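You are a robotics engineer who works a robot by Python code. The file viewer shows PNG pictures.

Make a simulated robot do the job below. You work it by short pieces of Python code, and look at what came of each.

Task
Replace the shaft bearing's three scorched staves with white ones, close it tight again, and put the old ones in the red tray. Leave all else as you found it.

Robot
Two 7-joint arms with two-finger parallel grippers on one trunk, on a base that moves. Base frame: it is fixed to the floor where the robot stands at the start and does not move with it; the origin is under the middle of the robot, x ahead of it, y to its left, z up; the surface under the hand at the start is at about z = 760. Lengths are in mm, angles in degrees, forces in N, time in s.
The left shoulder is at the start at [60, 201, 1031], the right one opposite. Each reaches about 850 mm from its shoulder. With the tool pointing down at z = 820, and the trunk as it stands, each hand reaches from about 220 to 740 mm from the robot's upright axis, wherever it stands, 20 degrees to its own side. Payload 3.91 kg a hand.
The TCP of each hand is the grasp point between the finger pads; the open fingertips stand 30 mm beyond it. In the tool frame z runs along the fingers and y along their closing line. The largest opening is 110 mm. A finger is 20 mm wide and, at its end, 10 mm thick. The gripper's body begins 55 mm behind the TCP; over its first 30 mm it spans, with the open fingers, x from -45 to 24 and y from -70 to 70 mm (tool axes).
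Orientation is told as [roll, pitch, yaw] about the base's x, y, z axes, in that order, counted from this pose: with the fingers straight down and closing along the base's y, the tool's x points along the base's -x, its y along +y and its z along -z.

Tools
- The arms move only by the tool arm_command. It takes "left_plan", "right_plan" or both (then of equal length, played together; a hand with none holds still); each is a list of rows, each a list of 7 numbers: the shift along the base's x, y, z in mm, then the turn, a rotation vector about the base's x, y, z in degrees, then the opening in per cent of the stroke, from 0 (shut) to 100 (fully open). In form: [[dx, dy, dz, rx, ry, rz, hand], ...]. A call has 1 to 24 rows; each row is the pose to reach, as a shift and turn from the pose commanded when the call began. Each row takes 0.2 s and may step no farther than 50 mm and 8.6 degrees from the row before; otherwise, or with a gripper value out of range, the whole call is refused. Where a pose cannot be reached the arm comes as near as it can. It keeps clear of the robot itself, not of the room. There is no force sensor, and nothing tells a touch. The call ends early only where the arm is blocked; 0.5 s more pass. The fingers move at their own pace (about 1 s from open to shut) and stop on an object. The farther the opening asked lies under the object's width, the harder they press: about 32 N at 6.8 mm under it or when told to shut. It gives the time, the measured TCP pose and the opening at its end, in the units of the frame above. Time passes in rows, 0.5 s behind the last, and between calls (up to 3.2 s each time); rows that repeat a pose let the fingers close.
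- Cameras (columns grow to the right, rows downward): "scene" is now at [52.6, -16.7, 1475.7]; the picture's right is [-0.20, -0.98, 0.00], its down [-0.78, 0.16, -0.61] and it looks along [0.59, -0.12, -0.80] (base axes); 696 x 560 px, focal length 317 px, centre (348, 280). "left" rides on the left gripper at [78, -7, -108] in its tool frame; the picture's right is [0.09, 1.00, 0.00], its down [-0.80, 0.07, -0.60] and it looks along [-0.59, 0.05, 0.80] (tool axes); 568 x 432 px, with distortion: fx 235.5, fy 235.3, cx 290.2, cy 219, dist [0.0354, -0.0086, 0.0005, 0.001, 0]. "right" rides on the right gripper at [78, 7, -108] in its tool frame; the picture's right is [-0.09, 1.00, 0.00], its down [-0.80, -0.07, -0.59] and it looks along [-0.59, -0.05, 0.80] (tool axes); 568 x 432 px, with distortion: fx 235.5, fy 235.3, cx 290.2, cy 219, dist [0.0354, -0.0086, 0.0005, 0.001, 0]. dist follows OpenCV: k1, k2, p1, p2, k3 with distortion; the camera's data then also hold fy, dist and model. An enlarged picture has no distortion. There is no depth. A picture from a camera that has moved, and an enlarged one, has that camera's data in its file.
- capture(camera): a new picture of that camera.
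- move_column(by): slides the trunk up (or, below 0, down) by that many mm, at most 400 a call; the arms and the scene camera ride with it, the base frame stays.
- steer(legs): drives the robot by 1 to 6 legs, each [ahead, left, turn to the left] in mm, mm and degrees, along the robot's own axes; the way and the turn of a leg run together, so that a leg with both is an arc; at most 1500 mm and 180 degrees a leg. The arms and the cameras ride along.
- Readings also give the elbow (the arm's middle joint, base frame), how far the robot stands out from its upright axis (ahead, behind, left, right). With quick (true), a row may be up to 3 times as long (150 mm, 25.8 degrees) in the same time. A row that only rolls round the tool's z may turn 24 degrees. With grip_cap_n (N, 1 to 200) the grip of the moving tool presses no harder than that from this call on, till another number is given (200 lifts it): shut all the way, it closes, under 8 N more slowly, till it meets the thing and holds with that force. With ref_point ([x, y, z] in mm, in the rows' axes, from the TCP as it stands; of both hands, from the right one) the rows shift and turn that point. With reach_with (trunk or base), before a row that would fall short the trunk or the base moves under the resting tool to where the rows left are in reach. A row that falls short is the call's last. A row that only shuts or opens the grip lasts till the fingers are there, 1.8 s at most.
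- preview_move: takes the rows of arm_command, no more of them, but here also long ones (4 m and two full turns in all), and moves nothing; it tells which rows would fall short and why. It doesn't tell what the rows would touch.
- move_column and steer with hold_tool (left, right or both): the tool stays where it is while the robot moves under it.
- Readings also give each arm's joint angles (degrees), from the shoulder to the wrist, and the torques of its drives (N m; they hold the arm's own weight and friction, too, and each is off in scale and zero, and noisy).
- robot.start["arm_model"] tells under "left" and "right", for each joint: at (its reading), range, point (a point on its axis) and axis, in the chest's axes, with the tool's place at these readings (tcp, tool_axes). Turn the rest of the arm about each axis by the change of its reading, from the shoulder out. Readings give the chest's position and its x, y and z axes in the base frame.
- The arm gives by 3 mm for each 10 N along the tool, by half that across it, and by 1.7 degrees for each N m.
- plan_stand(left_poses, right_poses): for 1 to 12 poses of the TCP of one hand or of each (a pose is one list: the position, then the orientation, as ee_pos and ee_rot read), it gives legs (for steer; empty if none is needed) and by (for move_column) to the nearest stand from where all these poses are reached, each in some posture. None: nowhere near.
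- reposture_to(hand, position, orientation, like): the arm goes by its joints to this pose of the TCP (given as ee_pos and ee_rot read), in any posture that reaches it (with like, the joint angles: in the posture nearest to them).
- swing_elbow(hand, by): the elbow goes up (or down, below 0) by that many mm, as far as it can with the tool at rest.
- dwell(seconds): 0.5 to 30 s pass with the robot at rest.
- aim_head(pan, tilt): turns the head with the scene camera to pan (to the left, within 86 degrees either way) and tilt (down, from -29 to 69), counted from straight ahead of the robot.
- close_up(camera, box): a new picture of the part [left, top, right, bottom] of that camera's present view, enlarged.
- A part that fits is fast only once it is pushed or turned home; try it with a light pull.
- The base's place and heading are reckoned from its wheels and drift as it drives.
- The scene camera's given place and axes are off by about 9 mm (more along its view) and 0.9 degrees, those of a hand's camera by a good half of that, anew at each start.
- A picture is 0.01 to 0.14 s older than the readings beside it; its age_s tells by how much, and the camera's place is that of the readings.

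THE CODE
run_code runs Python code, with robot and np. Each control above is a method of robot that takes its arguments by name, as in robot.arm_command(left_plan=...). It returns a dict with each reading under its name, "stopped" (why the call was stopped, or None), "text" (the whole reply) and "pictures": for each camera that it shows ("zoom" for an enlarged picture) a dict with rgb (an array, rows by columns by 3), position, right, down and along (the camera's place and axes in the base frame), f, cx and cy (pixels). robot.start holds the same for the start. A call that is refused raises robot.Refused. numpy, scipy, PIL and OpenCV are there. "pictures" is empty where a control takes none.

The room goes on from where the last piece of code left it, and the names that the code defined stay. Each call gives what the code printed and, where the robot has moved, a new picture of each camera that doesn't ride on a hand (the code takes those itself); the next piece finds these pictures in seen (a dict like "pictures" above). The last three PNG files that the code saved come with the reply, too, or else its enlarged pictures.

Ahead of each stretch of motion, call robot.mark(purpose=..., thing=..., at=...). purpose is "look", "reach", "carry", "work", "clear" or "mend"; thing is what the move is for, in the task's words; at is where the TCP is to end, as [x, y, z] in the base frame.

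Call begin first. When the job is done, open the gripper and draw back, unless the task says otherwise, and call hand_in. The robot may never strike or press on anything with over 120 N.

Request:
begin()

```text
The code runs in /workdir/runs/start0.
t: 0.0
left_ee_pos: [420.6, 150.4, 1097.7]
left_ee_rot: [0.1, 0.1, 0.0]
left_gripper_width: 110.0
left_joint angles: [-18.0, 14.7, 4.3, 91.9, -19.8, 81.9, 26.5]
left_joint torques: [-3.47, -9.9, 1.85, -4.57, -0.07, -0.02, 0.0]
left_elbow: [141.7, 289.0, 1345.5]
right_ee_pos: [382.3, -228.5, 1067.4]
right_ee_rot: [0.0, 0.1, 0.0]
right_gripper_width: 110.1
right_joint angles: [-9.0, 5.3, 1.4, 103.4, -20.5, 75.9, 16.2]
right_joint torques: [-1.94, -8.83, 1.51, -5.96, -0.26, -0.01, -0.01]
right_elbow: [88.7, -312.6, 1349.1]
trunk travel left (down, up): [-475.0, 115.0]
robot x, y, heading: [1.8, -2.2, -0.0]
stands out: [470.0, 287.0, 361.0, 381.0]
chest position: [1.6, -0.3, 1030.2]
chest axes: [[1.0, 0.0, -0.0014], [0.0, 1.0, 0.0002], [0.0014, -0.0002, 1.0]]
head pan, tilt: [-11.6, 52.6]
at 0 s; pictures: scene
```

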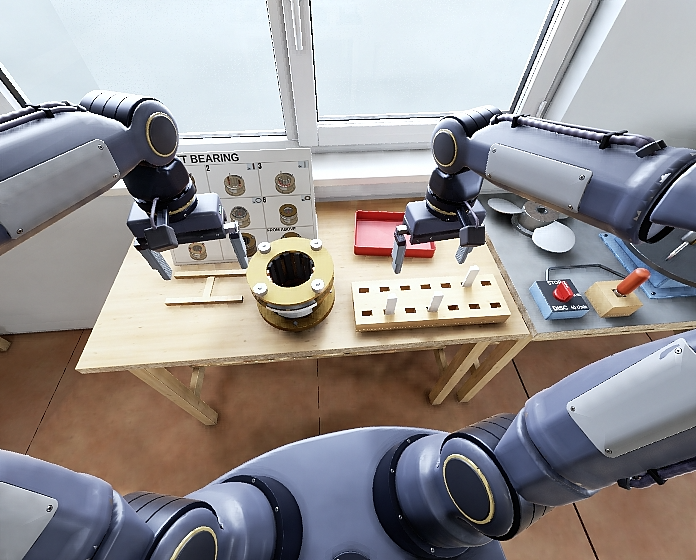

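```python
from PIL import Image
import cv2
def save(p,name):
    Image.fromarray(p['rgb']).save(name)
z=robot.close_up(camera='scene',box=[160,140,330,280]); save(z['pictures']['zoom'],'a.png')
z=robot.close_up(camera='scene',box=[230,220,350,340]); save(z['pictures']['zoom'],'b.png')
z=robot.close_up(camera='scene',box=[340,200,520,345]); save(z['pictures']['zoom'],'c.png')
print(z['text'])
print(robot.start.keys())
print(robot.start['arm_model'])
```

```text
3.86 times; it has an f, cx and cy of its own
dict_keys(['stopped', 'text', 't', 'left_ee_pos', 'left_ee_rot', 'left_gripper_width', 'left_joint angles', 'left_joint torques', 'left_elbow', 'right_ee_pos', 'right_ee_rot', 'right_gripper_width', 'right_joint angles', 'right_joint torques', 'right_elbow', 'trunk travel left (down, up)', 'robot x, y, heading', 'stands out', 'chest position', 'chest axes', 'head pan, tilt', 'pictures', 'arm_model'])
{'left': {'at': [-18.01, 14.68, 4.33, 91.86, -19.82, 81.88, 26.55], 'range': [[-129.0, 129.0], [-84.0, 118.0], [-147.0, 147.0], [2.0, 152.0], [-164.0, 164.0], [-115.0, 115.0], [-172.0, 172.0]], 'point': [[58.8, 146.4, -150.9], [58.6, 201.6, 0.3], [82.9, 227.8, 95.2], [139.6, 288.9, 316.6], [228.0, 244.7, 302.7], [416.0, 150.8, 273.1], [416.1, 150.8, 203.1]], 'axis': [[-0.0013, 0.3431, 0.9393], [0.3096, 0.8933, -0.3258], [-0.2397, -0.2583, -0.9359], [0.3782, 0.863, -0.335], [-0.8859, 0.4424, 0.1395], [0.4469, 0.8946, 0.0007], [-0.0019, 0.0001, 1.0]], 'slides': [False, False, False, False, False, False, False], 'tcp': [416.4, 150.8, 68.1], 'tool_axes': [[-1.0, 0.0, -0.0019], [0.0, 1.0, -0.0001], [0.0019, -0.0001, -1.0]]}, 'right': {'at': [-8.99, 5.3, 1.43, 103.44, -20.47, 75.93, 16.25], 'range': [[-129.0, 129.0], [-84.0, 118.0], [-147.0, 147.0], [2.0, 152.0], [-164.0, 164.0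], [-115.0, 115.0], [-172.0, 172.0]], 'point': [[58.8, -146.1, -150.9], [58.6, -201.2, 0.3], [67.7, -234.5, 95.7], [88.9, -312.0, 318.2], [181.9, -284.9, 294.1], [379.6, -227.3, 242.9], [379.7, -227.3, 172.9]], 'axis': [[0.0013, 0.3427, -0.9394], [-0.1567, 0.9279, 0.3383], [0.0898, -0.3277, 0.9405], [-0.1811, 0.9232, 0.339], [0.9316, 0.2715, -0.2416], [-0.2799, 0.96, -0.0004], [0.0017, 0.0001, -1.0]], 'slides': [False, False, False, False, False, False, False], 'tcp': [379.9, -227.3, 37.9], 'tool_axes': [[-1.0, -0.0001, -0.0017], [-0.0001, 1.0, 0.0001], [0.0017, 0.0001, -1.0]]}}
at 0 s; pictures: a.png, b.png, c.png
```

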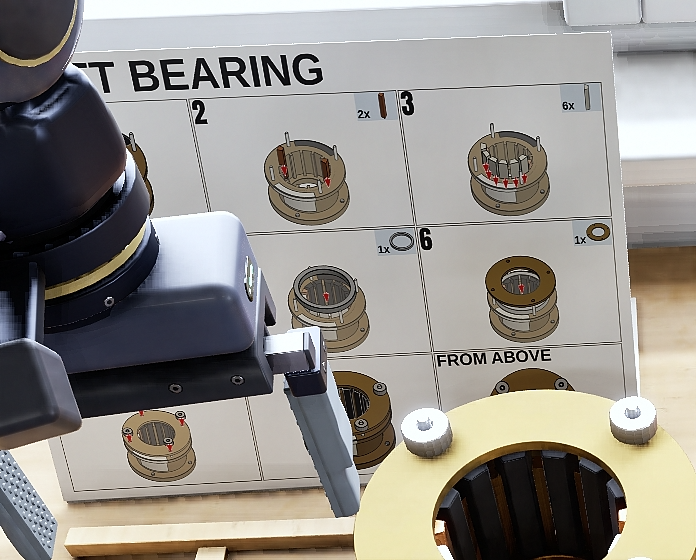

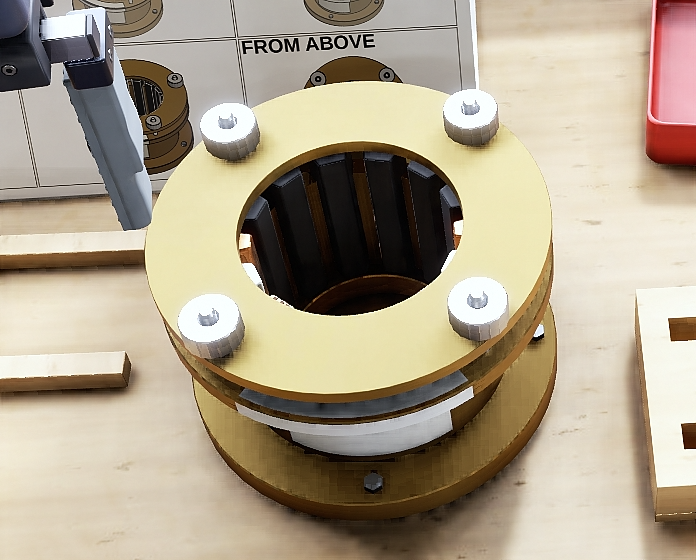

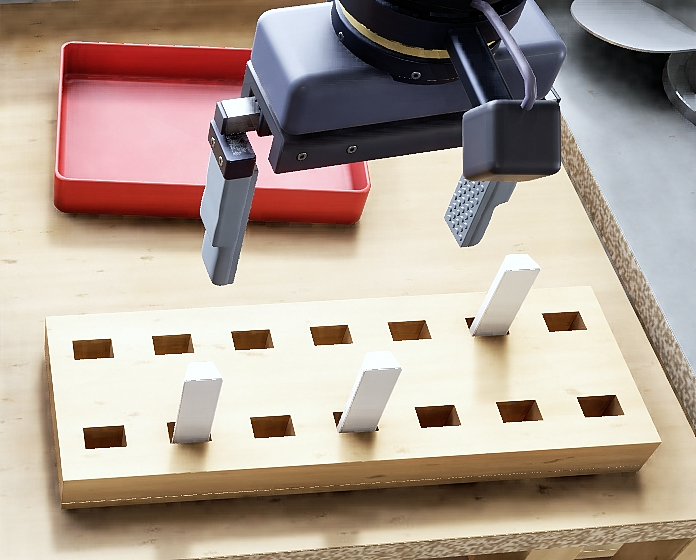

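```python
L=robot.capture(camera='left')['pictures']['left']; R=robot.capture(camera='right')['pictures']['right']
save(L,'a.png'); save(R,'b.png')
for p in (L,R,robot.start['pictures']['scene']):
    print({k:v for k,v in p.items() if k!='rgb'})
```

```text
{'position': array([ 341.3,  141.4, 1204.7]), 'right': array([-8.86e-02,  9.96e-01,  3.00e-04]), 'down': array([0.8013, 0.0711, 0.594 ]), 'along': array([ 0.5917,  0.0528, -0.8044]), 'f': 235.5, 'cx': 290.2, 'cy': 219.0, 'fy': 235.3, 'dist': array([ 0.0354, -0.0086,  0.0005,  0.001 ,  0.    ]), 'model': 'radial', 'age_s': 0.033}
{'position': array([ 304.7, -220.8, 1175. ]), 'right': array([8.630e-02, 9.962e-01, 5.000e-04]), 'down': array([ 0.8014, -0.0698,  0.594 ]), 'along': array([ 0.5918, -0.0509, -0.8045]), 'f': 235.5, 'cx': 290.2, 'cy': 219.0, 'fy': 235.3, 'dist': array([ 0.0354, -0.0086,  0.0005,  0.001 ,  0.    ]), 'model': 'radial', 'age_s': 0.036}
{'position': array([  52.6,  -16.7, 1475.7]), 'right': array([-2.003e-01, -9.797e-01,  1.000e-04]), 'down': array([-0.7796,  0.1593, -0.6057]), 'along': array([ 0.5934, -0.1214, -0.7957]), 'f': 316.6, 'cx': 348.0, 'cy': 280.0, 'age_s': 0.044}
at 0 s; pictures: a.png, b.png
```

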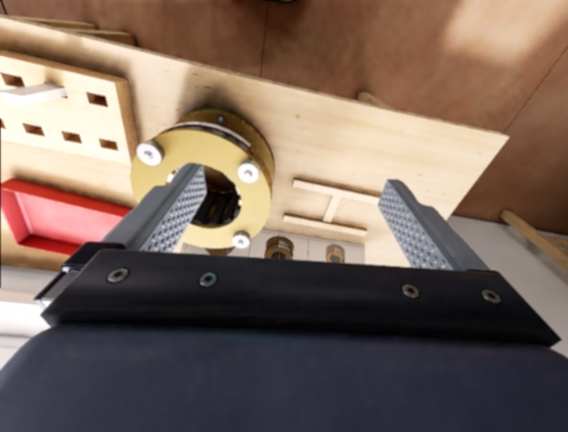

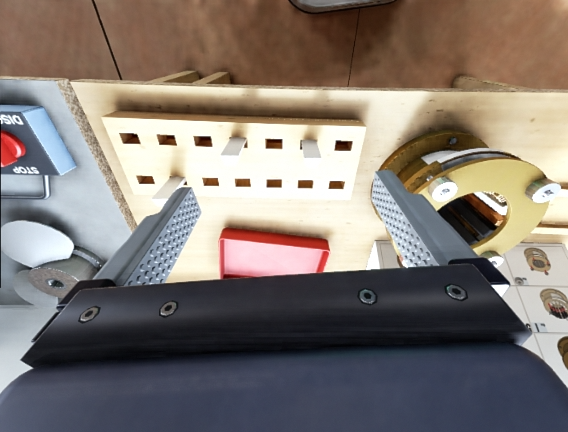

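```python
z=robot.close_up(camera='scene',box=[205,155,315,243]); save(z['pictures']['zoom'],'a.png')
z=robot.close_up(camera='scene',box=[175,195,285,283]); save(z['pictures']['zoom'],'b.png')
z=robot.close_up(camera='right',box=[450,200,568,380]); save(z['pictures']['zoom'],'c.png')
```

```text
at 0 s; pictures: a.png, b.png, c.png
```

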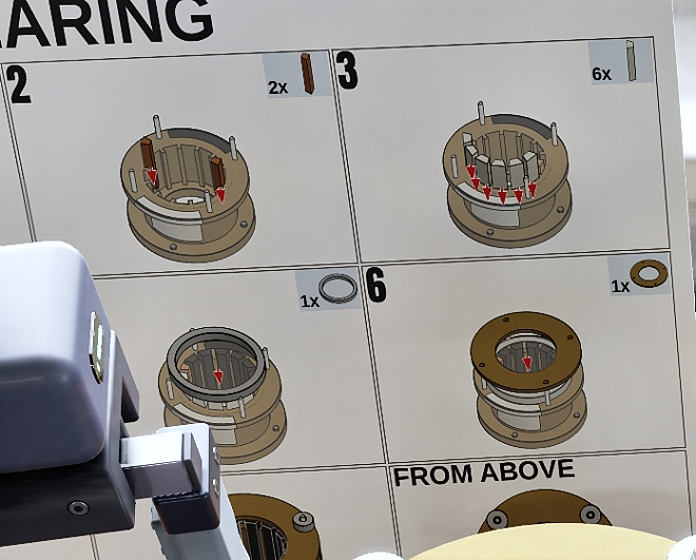

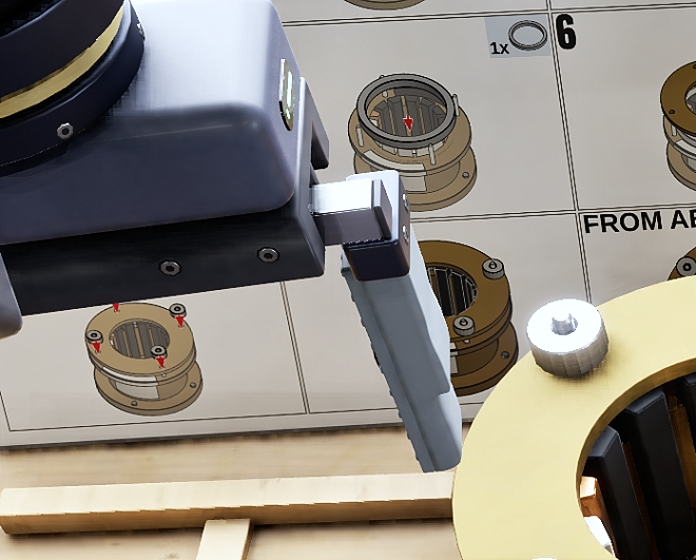

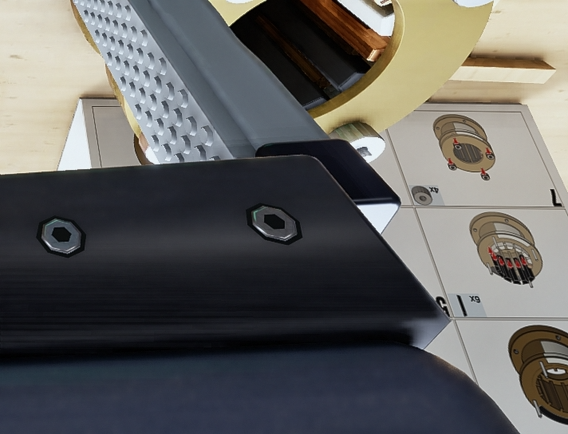

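```python
def zoom(cam,box,name,flip=False):
    z=robot.close_up(camera=cam,box=box)['pictures']['zoom']
    im=z['rgb']
    if flip: im=im[::-1,::-1]
    Image.fromarray(np.ascontiguousarray(im)).save(name)
    return z
zoom('right',[490,240,568,360],'a.png',True)
zoom('right',[420,130,568,270],'b.png',True)
zoom('left',[120,100,290,260],'c.png',True);
```

```text
at 0 s; pictures: a.png, b.png, c.png
```

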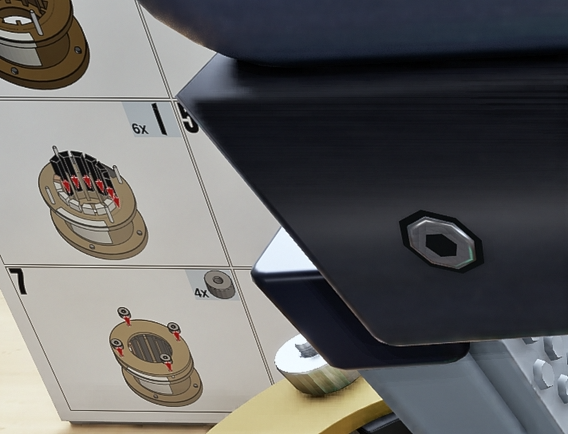

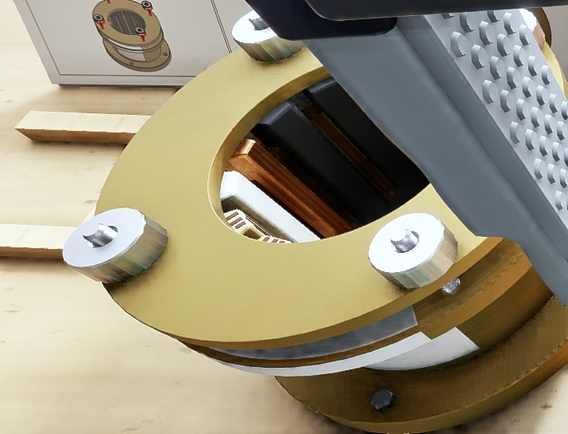

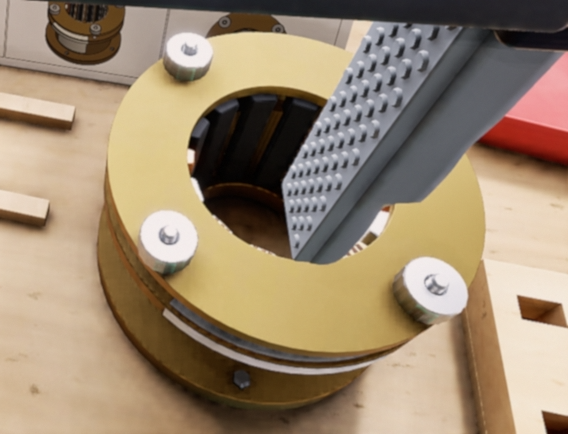

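```python
from scipy.spatial.transform import Rotation as Rot
from scipy.optimize import least_squares
np.set_printoptions(precision=2,suppress=True,linewidth=160)
def ray(p,u,v):
    fx=p['f']; fy=p.get('fy',fx)
    if 'dist' in p and p.get('dist') is not None:
        K=np.array([[fx,0,p['cx']],[0,fy,p['cy']],[0,0,1.]])
        x,y=cv2.undistortPoints(np.array([[[u,v]]],float),K,np.array(p['dist'],float))[0,0]
    else:
        x=(u-p['cx'])/fx; y=(v-p['cy'])/fy
    d=x*np.array(p['right'])+y*np.array(p['down'])+np.array(p['along'])
    return np.array(p['position'],float),d/np.linalg.norm(d)
def onz(p,u,v,z):
    o,d=ray(p,u,v); return o+d*(z-o[2])/d[2]
def tri(obs):
    A=np.zeros((3,3));b=np.zeros(3);rs=[]
    for p,u,v in obs:
        o,d=ray(p,u,v);M=np.eye(3)-np.outer(d,d);A+=M;b+=M@o;rs.append((o,M))
    X=np.linalg.solve(A,b)
    return X,[round(float(np.linalg.norm(M@(X-o))),1) for o,M in rs]
def proj(p,X):
    X=np.atleast_2d(np.array(X,float))-np.array(p['position'])
    c=np.stack([X@np.array(p['right']),X@np.array(p['down']),X@np.array(p['along'])],1)
    x=c[:,0]/c[:,2];y=c[:,1]/c[:,2]
    if p.get('dist') is not None:
        k1,k2,p1,p2,k3=p['dist'];r2=x*x+y*y;k=1+k1*r2+k2*r2**2+k3*r2**3
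        x,y=x*k+2*p1*x*y+p2*(r2+2*x*x),y*k+p1*(r2+2*y*y)+2*p2*x*y
    return np.stack([x*p['f']+p['cx'],y*p.get('fy',p['f'])+p['cy']],1)
S0=robot.start['pictures']['scene']; L0=L; R0=R
zS=zoom('scene',[230,220,350,340],'a.png')
zR=zoom('right',[410,120,568,280],'b.png')
zL=zoom('left',[120,100,290,260],'c.png')
for p in (zS,zR,zL): print({k:v for k,v in p.items() if k!='rgb'},p['rgb'].shape)
```

```text
{'position': array([  52.6,  -16.7, 1475.7]), 'right': array([-0.2 , -0.98,  0.  ]), 'down': array([-0.78,  0.16, -0.61]), 'along': array([ 0.59, -0.12, -0.8 ]), 'f': 1477.4, 'cx': 618.7, 'cy': 280.0, 'age_s': 0.044} (560, 696, 3)
{'position': array([ 304.7, -220.8, 1175. ]), 'right': array([0.09, 1.  , 0.  ]), 'down': array([ 0.8 , -0.07,  0.59]), 'along': array([ 0.59, -0.05, -0.8 ]), 'f': 646.6, 'cx': -205.4, 'cy': 268.3, 'age_s': 0.036} (434, 568, 3)
{'position': array([ 341.3,  141.4, 1204.7]), 'right': array([-0.09,  1.  ,  0.  ]), 'down': array([0.8 , 0.07, 0.59]), 'along': array([ 0.59,  0.05, -0.8 ]), 'f': 642.0, 'cx': 513.1, 'cy': 322.1, 'age_s': 0.033} (434, 568, 3)
at 0 s; pictures: a.png, b.png, c.png
```

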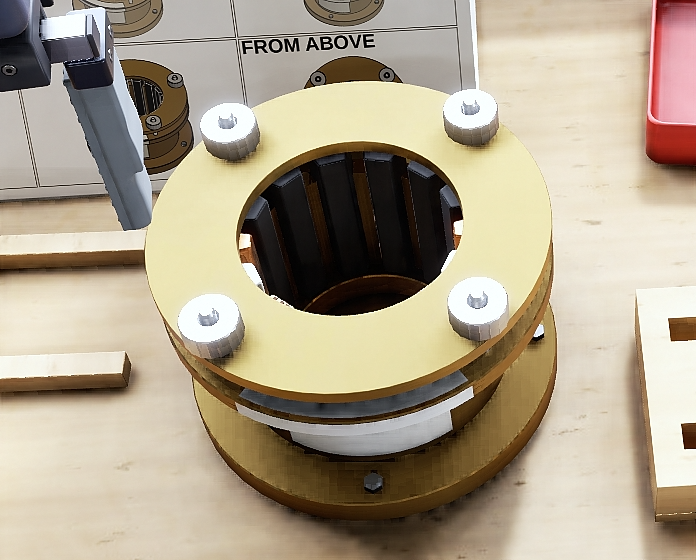

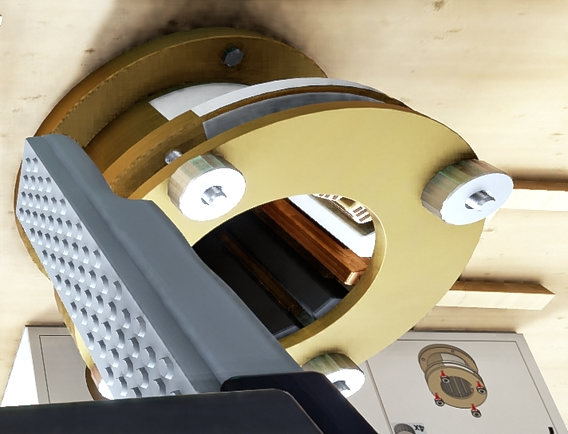

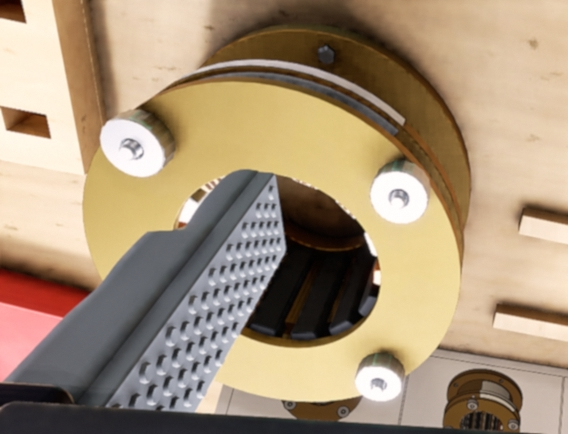

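```python
NL=tri([(zS,210,319),(zR,477,198),(zL,399,195)]);print(NL)
NR=tri([(zS,477,300),(zR,213,194),(zL,132,146)]);print(NR)
FL=tri([(zS,228,122),(zR,338,383),(zL,379,382)]);print(FL)
print('hands only',tri([(zR,477,198),(zL,399,195)]),tri([(zR,213,194),(zL,132,146)]),tri([(zR,338,383),(zL,379,382)]))
for z in (890,900,910):
    print(z,[onz(zS,u,v,z) for u,v in [(210,319),(477,300),(228,122),(470,105)]])
print('bolt',tri([(zS,373,481),(zR,232,57),(zL,327,54)]))
print('H corner',tri([(zS,127,352),(zL,524,211)]))
```

```text
(array([490.9 ,  93.72, 904.08]), [4.1, 0.3, 3.8])
(array([476.62, -33.87, 904.46]), [3.1, 0.5, 3.5])
(array([619.54,  79.71, 903.5 ]), [3.8, 1.3, 2.6])
hands only (array([490.33,  95.68, 901.83]), [1.5, 1.5]) (array([475.78, -33.44, 902.85]), [1.9, 1.9]) (array([618.89,  81.19, 902.02]), [0.6, 0.6])
890 [array([505.9 ,  94.29, 890.  ]), array([491.24, -35.12, 890.  ]), array([637.33,  79.97, 890.  ]), array([623.69, -50.41, 890.  ])]
900 [array([498.16,  92.4 , 900.  ]), array([483.75, -34.8 , 900.  ]), array([627.35,  78.32, 900.  ]), array([613.94, -49.83, 900.  ])]
910 [array([490.42,  90.5 , 910.  ]), array([476.26, -34.49, 910.  ]), array([617.37,  76.67, 910.  ]), array([604.19, -49.25, 910.  ])]
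bolt (array([457.56,  33.46, 784.46]), [4.2, 1.5, 3.6])
H corner (array([539.04, 158.56, 820.78]), [9.4, 9.4])
at 0 s; pictures: none, as the robot has not moved
```

```python
zS2=zoom('scene',[150,230,270,326],'a.png')
zL2=zoom('left',[270,160,390,270],'b.png')
zR2=zoom('right',[90,95,380,290],'c.png')
zS3=robot.close_up(camera='scene',box=[340,200,520,345])['pictures']['zoom']
```

```text
at 0 s; pictures: a.png, b.png, c.png
```

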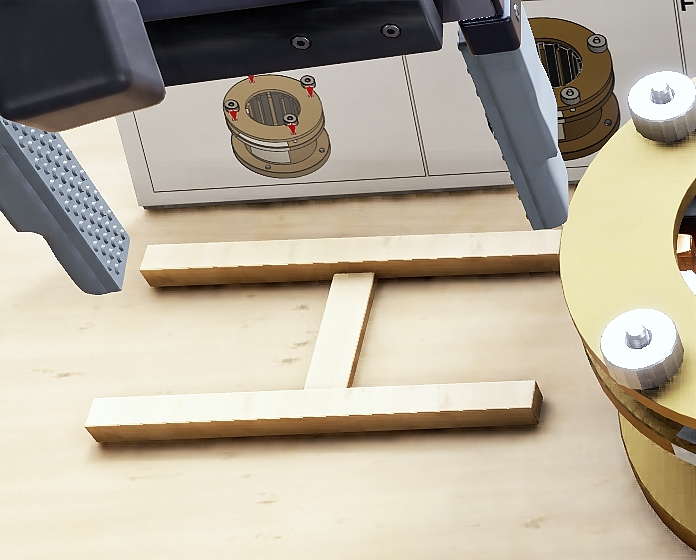

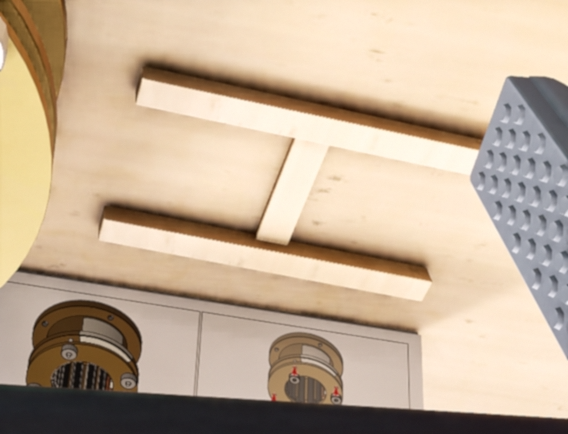

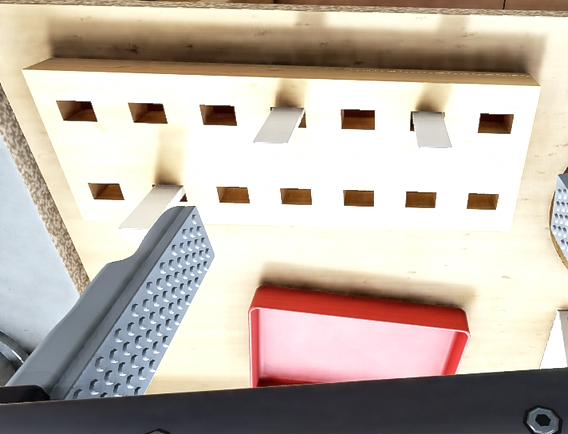

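```python
for n,o in {'Hnear nr':[(zS2,533,401),(zL2,143,79)],'Hnear fr':[(zS2,537,381),(zL2,136,104)],'Hfar nl':[(zS2,140,270),(zL2,432,281)],'Hfar fl':[(zS2,148,244),(zL2,423,301)],'sheet bl':[(zS2,140,206),(zL2,421,334)],
 'rack nl':[(zS3,63,481),(zR2,541,86)],'rack nr':[(zS3,661,441),(zR2,23,70)],'rack fl':[(zS3,45,317),(zR2,513,230)],
 'h1':[(zS3,600,406),(zR2,77,111)],'h7':[(zS3,104,437),(zR2,495,123)],'f1':[(zS3,564,321),(zR2,105,190)],'f7':[(zS3,93,349),(zR2,482,201)],
 'tray nl':[(zS3,56,180),(zR2,467,333)],'tray nr':[(zS3,368,191),(zR2,251,308)],
 'stA':[(zS3,204,371),(zR2,434,143)],'stB':[(zS3,381,360),(zR2,272,138)]}.items(): print(n,tri(o))
for n,(u,v) in {'tray fl':(62,44)}.items(): print(n,onz(zS3,u,v,790))
for n,(u,v) in {'table nl':(76,368),'table nr':(532,335),'table fr':(470,197),'table fl':(140,230)}.items(): print(n,onz(S0,u,v,762))
o,d=ray(S0,310,148); print([o+d*t for t in (700,800,850,900,950)])
print(onz(S0,176,265,762),onz(S0,318,262,762))
```

```text
Hnear nr (array([554.66, 164.45, 790.71]), [4.4, 4.4])
Hnear fr (array([572.58, 163.83, 782.29]), [3.1, 3.1])
Hfar nl (array([622.1 , 316.84, 845.42]), [1.9, 1.9])
Hfar fl (array([628.35, 311.17, 854.15]), [2.4, 2.4])
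sheet bl (array([636.63, 308.78, 869.51]), [2.2, 2.2])
rack nl (array([ 417.01, -112.73,  801.31]), [1.9, 1.9])
rack nr (array([ 366.16, -489.25,  814.85]), [4.4, 4.4])
rack fl (array([ 543.52, -127.  ,  804.53]), [0.8, 0.8])
h1 (array([ 398.69, -465.62,  812.95]), [4.6, 4.6])
h7 (array([ 444.45, -146.06,  798.28]), [2.2, 2.2])
f1 (array([ 458.21, -464.22,  827.25]), [4.4, 4.4])
f7 (array([ 515.64, -154.9 ,  796.45]), [1.3, 1.3])
tray nl (array([ 686.8 , -165.86,  787.04]), [1.6, 1.6])
tray nr (array([ 676.36, -429.23,  729.14]), [1.9, 1.9])
stA (array([ 426.51, -199.9 ,  880.38]), [4.7, 4.7])
stB (array([ 407.2 , -299.82,  893.94]), [3.9, 3.9])
tray fl [ 834.19 -203.01  790.  ]
table nl [458.84 549.26 762.  ]
table nr [ 323.2  -542.04  762.  ]
table fr [ 860.13 -622.61  762.  ]
table fl [917.18 490.04 762.  ]
[array([ 657.83,  -61.8 , 1126.89]), array([ 744.29,  -68.24, 1077.06]), array([ 787.52,  -71.46, 1052.15]), array([ 830.75,  -74.68, 1027.23]), array([ 873.98,  -77.9 , 1002.32])]
[740.34 358.54 762.  ] [668.26 -51.97 762.  ]
at 0 s; pictures: none, as the robot has not moved
```

```python
zS1=robot.close_up(camera='scene',box=[160,140,330,280])['pictures']['zoom']
a=onz(zS2,140,206,760);b=onz(zS2,560,186,760);print(a,b)
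e=(b-a)/np.linalg.norm(b-a)
for pp in ([(zS2,140,206),(zS2,117,118)],[(zS1,610,32),(zS1,640,400)]):
    n=np.cross(ray(*pp[0])[1],ray(*pp[1])[1]);u=np.cross(n,e);u/=np.linalg.norm(u);u*=np.sign(u[2]);print('up',u)
    N=np.cross(e,u);o,d=ray(zS1,610,32);print('top right',o+d*((a-o)@N)/(d@N))
for n,(u,v) in dict(nnr=(533,401),nfr=(537,381),nnl=(85,426),nfl=(93,398),fnl=(140,270),ffl=(148,244)).items(): print(n,onz(zS2,u,v,780))
for n,(u,v) in dict(nnr=(143,79),nfr=(136,104),fnr=(103,221),ffr=(99,240),fnl=(432,281),ffl=(423,301)).items(): print('L',n,onz(zL2,u,v,780))
print(onz(zL2,421,334,760),onz(zL2,20,272,760))
for cam in ('left',):
    r=robot.preview_move(left_plan=[[70,-55,-120,0,0,-90,60],[70,-55,-120,0,0,-180,60]]);print(r['text'])
```

```text
[742.4  364.88 760.  ] [713.3  155.79 760.  ]
up [ 0.49 -0.07  0.87]
top right [ 834.41  -76.26 1024.97]
up [ 0.32 -0.04  0.95]
top right [ 782.09  -72.27 1055.13]
nnr [566.19 164.32 780.  ]
nfr [577.09 162.5  780.  ]
nnl [592.82 362.28 780.  ]
nfl [608.05 360.88 780.  ]
fnl [681.2  349.18 780.  ]
ffl [697.18 347.39 780.  ]
L nnr [556.74 168.27 780.  ]
L nfr [571.25 166.08 780.  ]
L fnr [646.79 154.55 780.  ]
L ffr [660.33 153.24 780.  ]
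L fnl [673.15 351.19 780.  ]
L ffl [688.82 350.19 780.  ]
[732.77 366.48 760.  ] [704.13 107.24 760.  ]
every row is in reach
at 0 s; pictures: scene, 020_zoom.png
```

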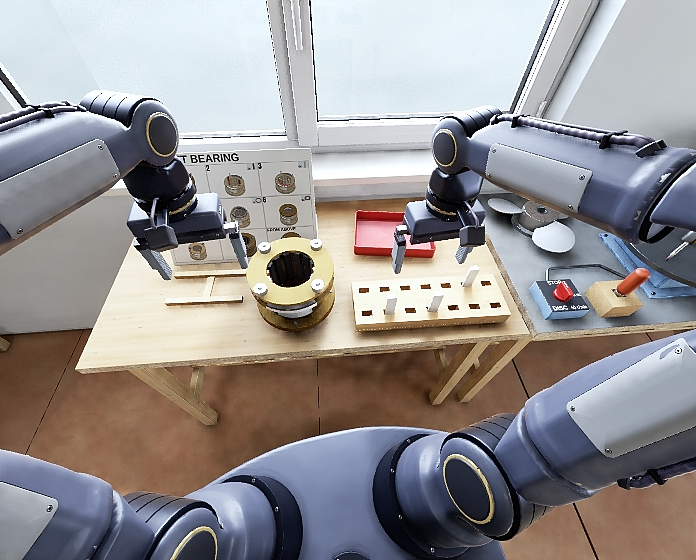

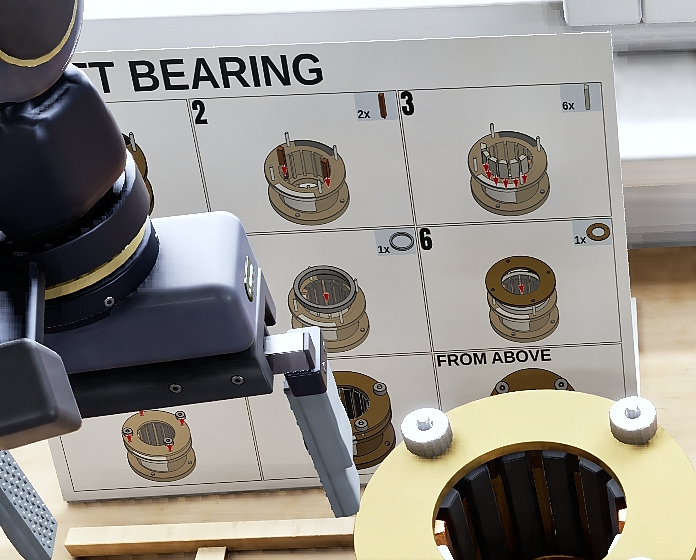

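```python
R0m=np.diag([-1.,1,-1])
st=robot.start
cmd={h:dict(p=np.array(st[h+'_ee_pos'],float),a=np.array(st[h+'_ee_rot'],float),g=110.) for h in ('left','right')}
last=st
def Q(a): return Rot.from_euler('xyz',a,degrees=True)
def show(r,hands=('left','right')):
    print('t',r['t'],'stopped',r['stopped'])
    for h in hands:
        print(h,'pos',r[h+'_ee_pos'],'rot',r[h+'_ee_rot'],'w',r[h+'_gripper_width'],'| cmd',cmd[h]['p'],cmd[h]['a'],'\n   q',r[h+'_joint angles'],'tq',r[h+'_joint torques'])
def W(p=None,yaw=None,g=None,a=None,v=45,w=8.4,n=None,r=0):
    return dict(p=p,yaw=yaw,g=g,a=a,v=v,w=w,n=n,r=r)
def states(h,wps):
    """rows as absolute states [x,y,z,roll,pitch,yaw,opening]; corners with r>0 are rounded"""
    c=cmd[h];pts=[np.r_[c['p'],c['a'],c['g']]];meta=[None]
    for w in wps:
        s=pts[-1].copy()
        if w['p'] is not None: s[:3]=w['p']
        if w['a'] is not None: s[3:6]=w['a']
        if w['yaw'] is not None: s[5]=w['yaw']
        if w['g'] is not None: s[6]=w['g']
        pts.append(s);meta.append(w)
    def cost(s0,s1,w):
        return max(np.linalg.norm(s1[:3]-s0[:3])/w['v'],np.linalg.norm(s1[3:6]-s0[3:6])/w['w'])
    out=[];dense=[pts[0]];T=[0.]
    def add(s,w):
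        T.append(T[-1]+cost(dense[-1],s,w)+1e-9);dense.append(s)
    for i in range(1,len(pts)):
        w=meta[i]
        if w['r']>0 and i<len(pts)-1:
            l0=np.linalg.norm(pts[i][:3]-pts[i-1][:3]);l1=np.linalg.norm(pts[i+1][:3]-pts[i][:3])
            A=pts[i]+(pts[i-1]-pts[i])*min(.5,w['r']/max(l0,1e-6));B=pts[i]+(pts[i+1]-pts[i])*min(.5,w['r']/max(l1,1e-6))
            add(A,w)
            for t in np.linspace(0,1,11)[1:]: add((1-t)**2*A+2*t*(1-t)*pts[i]+t*t*B,w if t<=.5 else meta[i+1])
        else:
            add(pts[i],w)
            n=max(1,int(np.ceil(T[-1]-1e-6)),w['n'] or 0)
            D=np.array(dense)
            for t in np.linspace(0,T[-1],n+1)[1:]: out.append(np.array([np.interp(t,T,D[:,k]) for k in range(7)]))
            dense=[pts[i]];T=[0.]
    return out
def torows(h,S):
    c=cmd[h];rows=[];prev=np.zeros(3)
    for s in S:
        rv=(Q(s[3:6])*Q(c['a']).inv()).as_rotvec(degrees=True);n=np.linalg.norm(rv)
        if n>1e-6: rv=min([rv*(n+360*k)/n for k in (-2,-1,0,1)],key=lambda x:np.linalg.norm(x-prev))
        elif np.linalg.norm(prev)>180: rv=prev/np.linalg.norm(prev)*360
        prev=rv
        rows.append([round(float(x),3) for x in np.r_[s[:3]-c['p'],rv,np.clip(s[6]/1.1,0,100)]])
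    return rows
def play(SS,**kw):
    global last
    n=max(len(s) for s in SS.values())
    for h in SS: SS[h]=list(SS[h])+[SS[h][-1]]*(n-len(SS[h]))
    k=int(np.ceil(n/24));idx=np.linspace(0,n,k+1).round().astype(int)
    for i0,i1 in zip(idx[:-1],idx[1:]):
        r=robot.arm_command(**{h+'_plan':torows(h,SS[h][i0:i1]) for h in SS},**kw);last=r
        for h in SS:
            s=SS[h][i1-1];cmd[h].update(p=s[:3].copy(),a=s[3:6].copy(),g=float(s[6]))
        if r['stopped']:
            print('STOPPED',r['text']);raise RuntimeError('stopped')
    return r
def go(h,*wps,**kw): return play({h:states(h,wps)},**kw)
def go2(l,r,**kw): return play({'left':states('left',l),'right':states('right',r)},**kw)
PICS={}
def snap(cam,key,name=None,box=None):
    r=robot.capture(camera=cam) if box is None else robot.close_up(camera=cam,box=[int(round(x)) for x in box])
    p=dict(r['pictures'][cam if box is None else 'zoom']);p['cam']=cam
    if cam!='scene': p['ee']=np.array(last[cam+'_ee_pos']);p['rot']=np.array(last[cam+'_ee_rot'])
    PICS[key]=p
    if name: save(p,name)
    return p
for k,p,c in [('L0',L0,'left'),('R0',R0,'right'),('zL',zL,'left'),('zR',zR,'right'),('zL2',zL2,'left'),('zR2',zR2,'right')]:
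    p['cam']=c;p['ee']=np.array(st[c+'_ee_pos']);p['rot']=np.array(st[c+'_ee_rot']);PICS[k]=p
robot.mark(purpose='reach',thing='near-left nut of the shaft bearing',at=[490,95,922])
r=go('left',W([456,122,1050],a=[0,0,-100],g=80));show(r,['left'])
snap('left','L1','a.png')
r=go('left',W([490,95,1000],yaw=-192,g=54));show(r,['left'])
snap('left','L2','b.png');
```

```text
t 3.6 stopped None
left pos [453.1, 123.0, 1050.6] rot [-0.2, -0.1, -99.8] w 79.8 | cmd [ 456.  122. 1050.] [   0.    0. -100.] 
   q [-7.5, 24.3, 18.3, 90.2, -26.1, 77.1, -66.6] tq [-4.17, -13.91, 2.74, -4.17, 0.0, -0.01, 0.01]
t 6.9 stopped None
left pos [488.2, 94.4, 999.4] rot [0.1, -0.2, 168.0] w 53.9 | cmd [ 490.   95. 1000.] [   0.    0. -192.] 
   q [1.6, 36.9, 33.4, 86.9, -38.3, 75.6, -149.6] tq [-4.74, -17.44, 3.79, -3.88, 0.04, -0.03, 0.05]
at 7 s; pictures: scene, a.png, b.png
```

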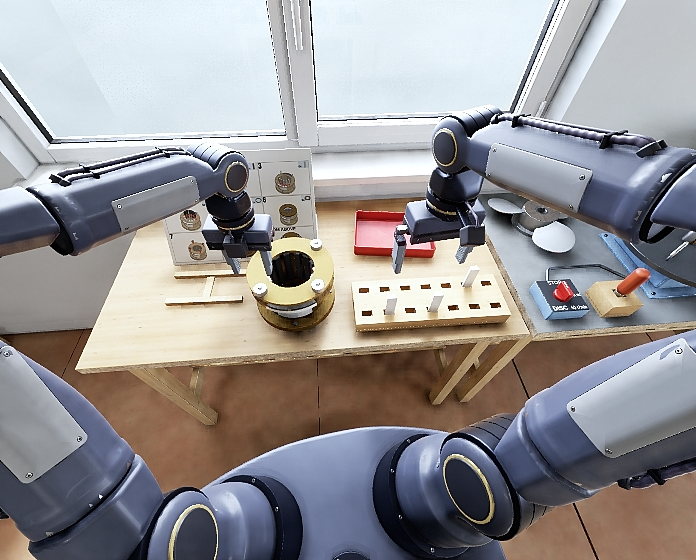

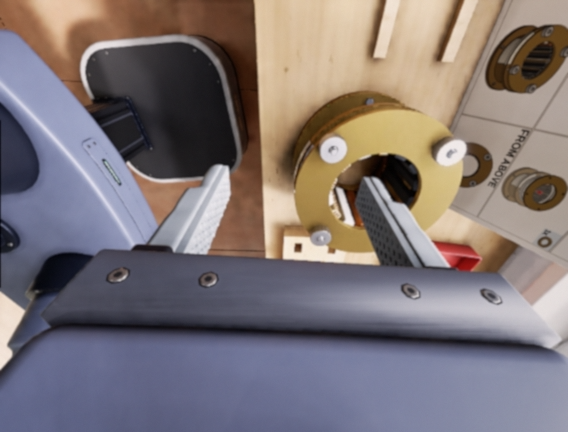

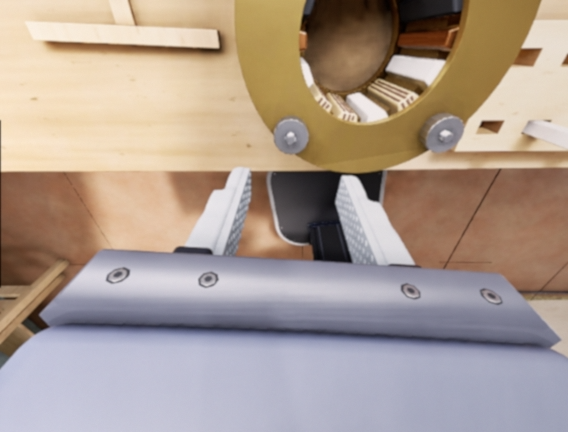

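```python
snap('left','L2a','a.png',[280,0,480,160])
snap('left','L2b','b.png',[215,95,375,217])
snap('scene','S2','c.png',[160,170,280,266]);
```

```text
at 7 s; pictures: a.png, b.png, c.png
```

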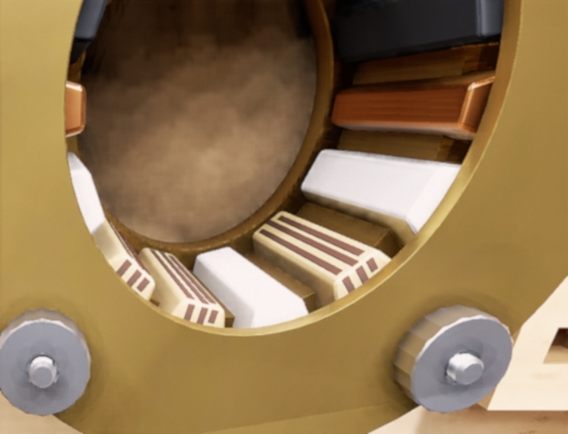

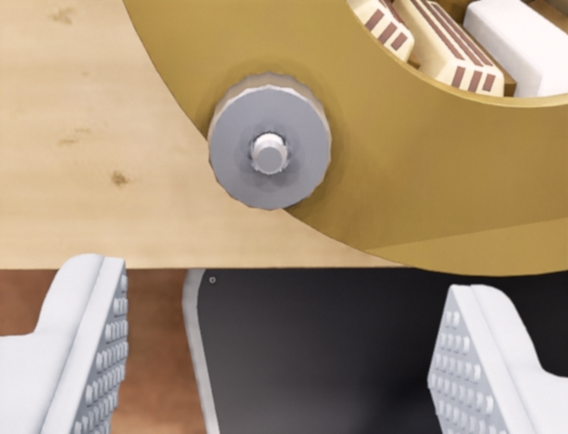

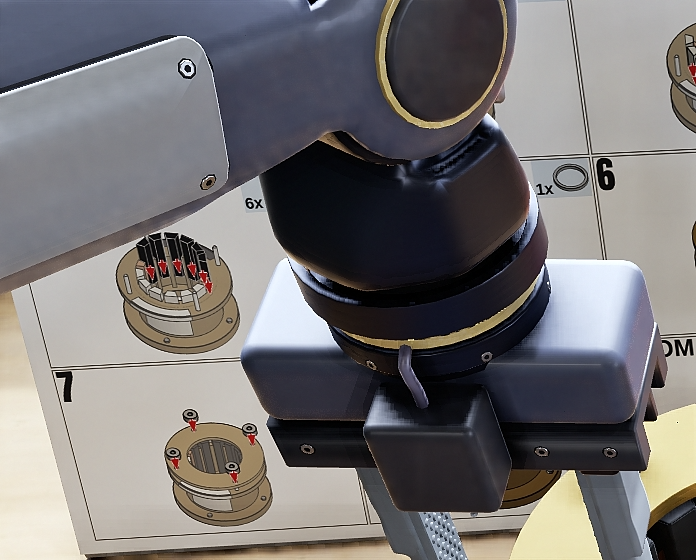

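```python
for k in ('L0','L1','L2','R0'):
    p=PICS[k];Rt=Q(p['rot']).as_matrix()@R0m
    print(k,p['position'],Rt.T@(p['position']-p['ee']),np.array2string(Rt.T@np.stack([p['right'],p['down'],p['along']],1),precision=4).replace('\n',''))
print(last['text'])
for i in range(2):
    r=robot.capture(camera='left');print(r['text'],r['pictures']['left']['position'],r.keys())
Image.fromarray(cv2.resize(PICS['L1']['rgb'][80:270,280:530],None,fx=4,fy=4,interpolation=cv2.INTER_CUBIC)).save('a.png')
```

```text
L0 [ 341.3  141.4 1204.7] [  79.49   -8.81 -106.88] [[ 0.0886 -0.8003 -0.5931] [ 0.996   0.0721  0.0514] [ 0.0016 -0.5953  0.8035]]
L1 [ 460.2  200.4 1158.2] [  77.29   -6.55 -107.71] [[ 0.0859 -0.8014 -0.592 ] [ 0.9963  0.0688  0.0516] [-0.0006 -0.5942  0.8043]]
L2 [ 564.7   86.3 1107.2] [  76.14   -7.79 -108.08] [[ 0.0879 -0.8028 -0.5896] [ 0.9961  0.0704  0.0525] [-0.0008 -0.592   0.806 ]]
R0 [ 304.7 -220.8 1175. ] [  77.79    7.7  -107.46] [[-0.0863 -0.8004 -0.5932] [ 0.9962 -0.0698 -0.0509] [-0.0007 -0.5954  0.8035]]
t: 6.9
left_ee_pos: [488.2, 94.4, 999.4]
left_ee_rot: [0.1, -0.2, 168.0]
left_gripper_width: 53.9
left_joint angles: [1.6, 36.9, 33.4, 86.9, -38.3, 75.6, -149.6]
left_joint torques: [-4.74, -17.44, 3.79, -3.88, 0.04, -0.03, 0.05]
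left_elbow: [264.0, 299.6, 1280.8]
right_ee_pos: [382.5, -228.7, 1067.7]
right_ee_rot: [0.0, 0.1, 0.0]
right_gripper_width: 110.1
right_joint angles: [-9.0, 5.3, 1.4, 103.4, -20.4, 76.1, 16.2]
right_joint torques: [-1.93, -8.23, 1.75, -5.86, -0.22, 0.01, -0.04]
right_elbow: [88.7, -312.6, 1349.1]
left joints allow a turn about the tool's z of: [30.0, -360.0]
trunk travel left (down, up): [-475.0, 115.0]
robot x, y, heading: [1.8, -2.2, -0.0]
stands out: [590.0, 287.0, 378.0, 381.0]
chest position: [2.0, -0.4, 1030.2]
chest axes: [[1.0, 0.0, -0.0018], [0.0, 1.0, 0.0003], [0.0018, -0.0003, 1.0]]
head pan, tilt: [-11.6, 52.6]
taken [ 564.7   86.3 1107.2] dict_keys(['stopped', 'text', 'taken', 'pictures'])
taken [ 564.7   86.3 1107.2] dict_keys(['stopped', 'text', 'taken', 'pictures'])
at 7 s; pictures: a.png
```

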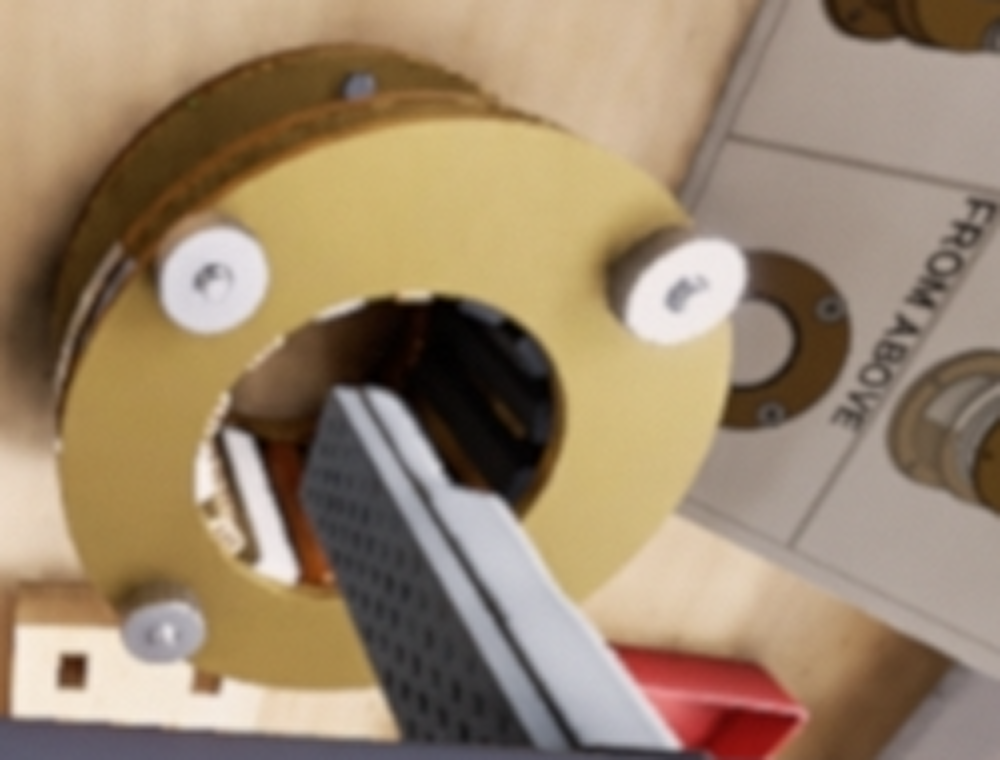

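```python
def camR(p): return np.stack([p['right'],p['down'],p['along']],1)
Mn={'left':np.array([[0.0872,-0.8015,-0.5916],[0.9962,0.0701,0.0518],[0,-0.5939,0.8045]])}
Mn['right']=np.diag([1,-1,1.])@Mn['left']@np.diag([-1,1,1.])
tn={'left':np.array([77.7,-7.2,-107.6]),'right':np.array([77.7,7.2,-107.6])}
def toolpose(p):
    Rt=Rot.from_matrix(camR(p)@Mn[p['cam']].T).as_matrix()
    return p['position']-Rt@tn[p['cam']],Rt
for k,c in (('L0',[420.6,150.4,1097.7]),('L1',[456,122,1050]),('L2',[490,95,1000]),('R0',[382.3,-228.5,1067.4])):
    t,Rt=toolpose(PICS[k]);print(k,t,t-c,PICS[k]['ee']-c,Rot.from_matrix(Rt@R0m).as_euler('xyz',degrees=True))
```

```text
L0 [ 419.01  148.74 1097.11] [-1.59 -1.66 -0.59] [0. 0. 0.] [ 0.01 -0.01  0.08]
L1 [ 453.63  122.44 1050.75] [-2.37  0.44  0.75] [-2.9  1.   0.6] [ -0.16  -0.12 -99.87]
L2 [487.03  95.15 999.7 ] [-2.97  0.15 -0.3 ] [-1.8 -0.6 -0.6] [  0.13  -0.06 168.04]
R0 [ 382.42 -227.88 1067.41] [0.12 0.62 0.01] [0. 0. 0.] [ 0.03 -0.01  0.05]
at 7 s; pictures: none, as the robot has not moved
```

```python
def screws(cam,guess):
    out=[]
    for i,(u,v) in enumerate(guess):
        p=robot.close_up(camera=cam,box=[u-47,v-36,u+47,v+36])['pictures']['zoom']
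        out.append(p)
    return out
SL=screws('left',[(118,275),(208,279),(411,291),(491,297)])
SR=screws('right',[(89,314),(168,309),(367,297),(455,292)])
def tile(ims,cols,name):
    h,w=ims[0].shape[:2];rows=int(np.ceil(len(ims)/cols));T=np.zeros((rows*h,cols*w,3),np.uint8)
    for i,m in enumerate(ims): T[i//cols*h:i//cols*h+m.shape[0],i%cols*w:i%cols*w+m.shape[1]]=m
    Image.fromarray(T).save(name)
tile([p['rgb'][117:317,184:384] for p in SL+SR],4,'a.png')
snap('right','R0f1','b.png',[130,160,224,232]);snap('right','R0f2','c.png',[350,150,444,222]);
print(SL[0]['rgb'].shape,SL[0]['f'])
```

```text
(434, 568, 3) 1430.5
at 7 s; pictures: a.png, b.png, c.png
```

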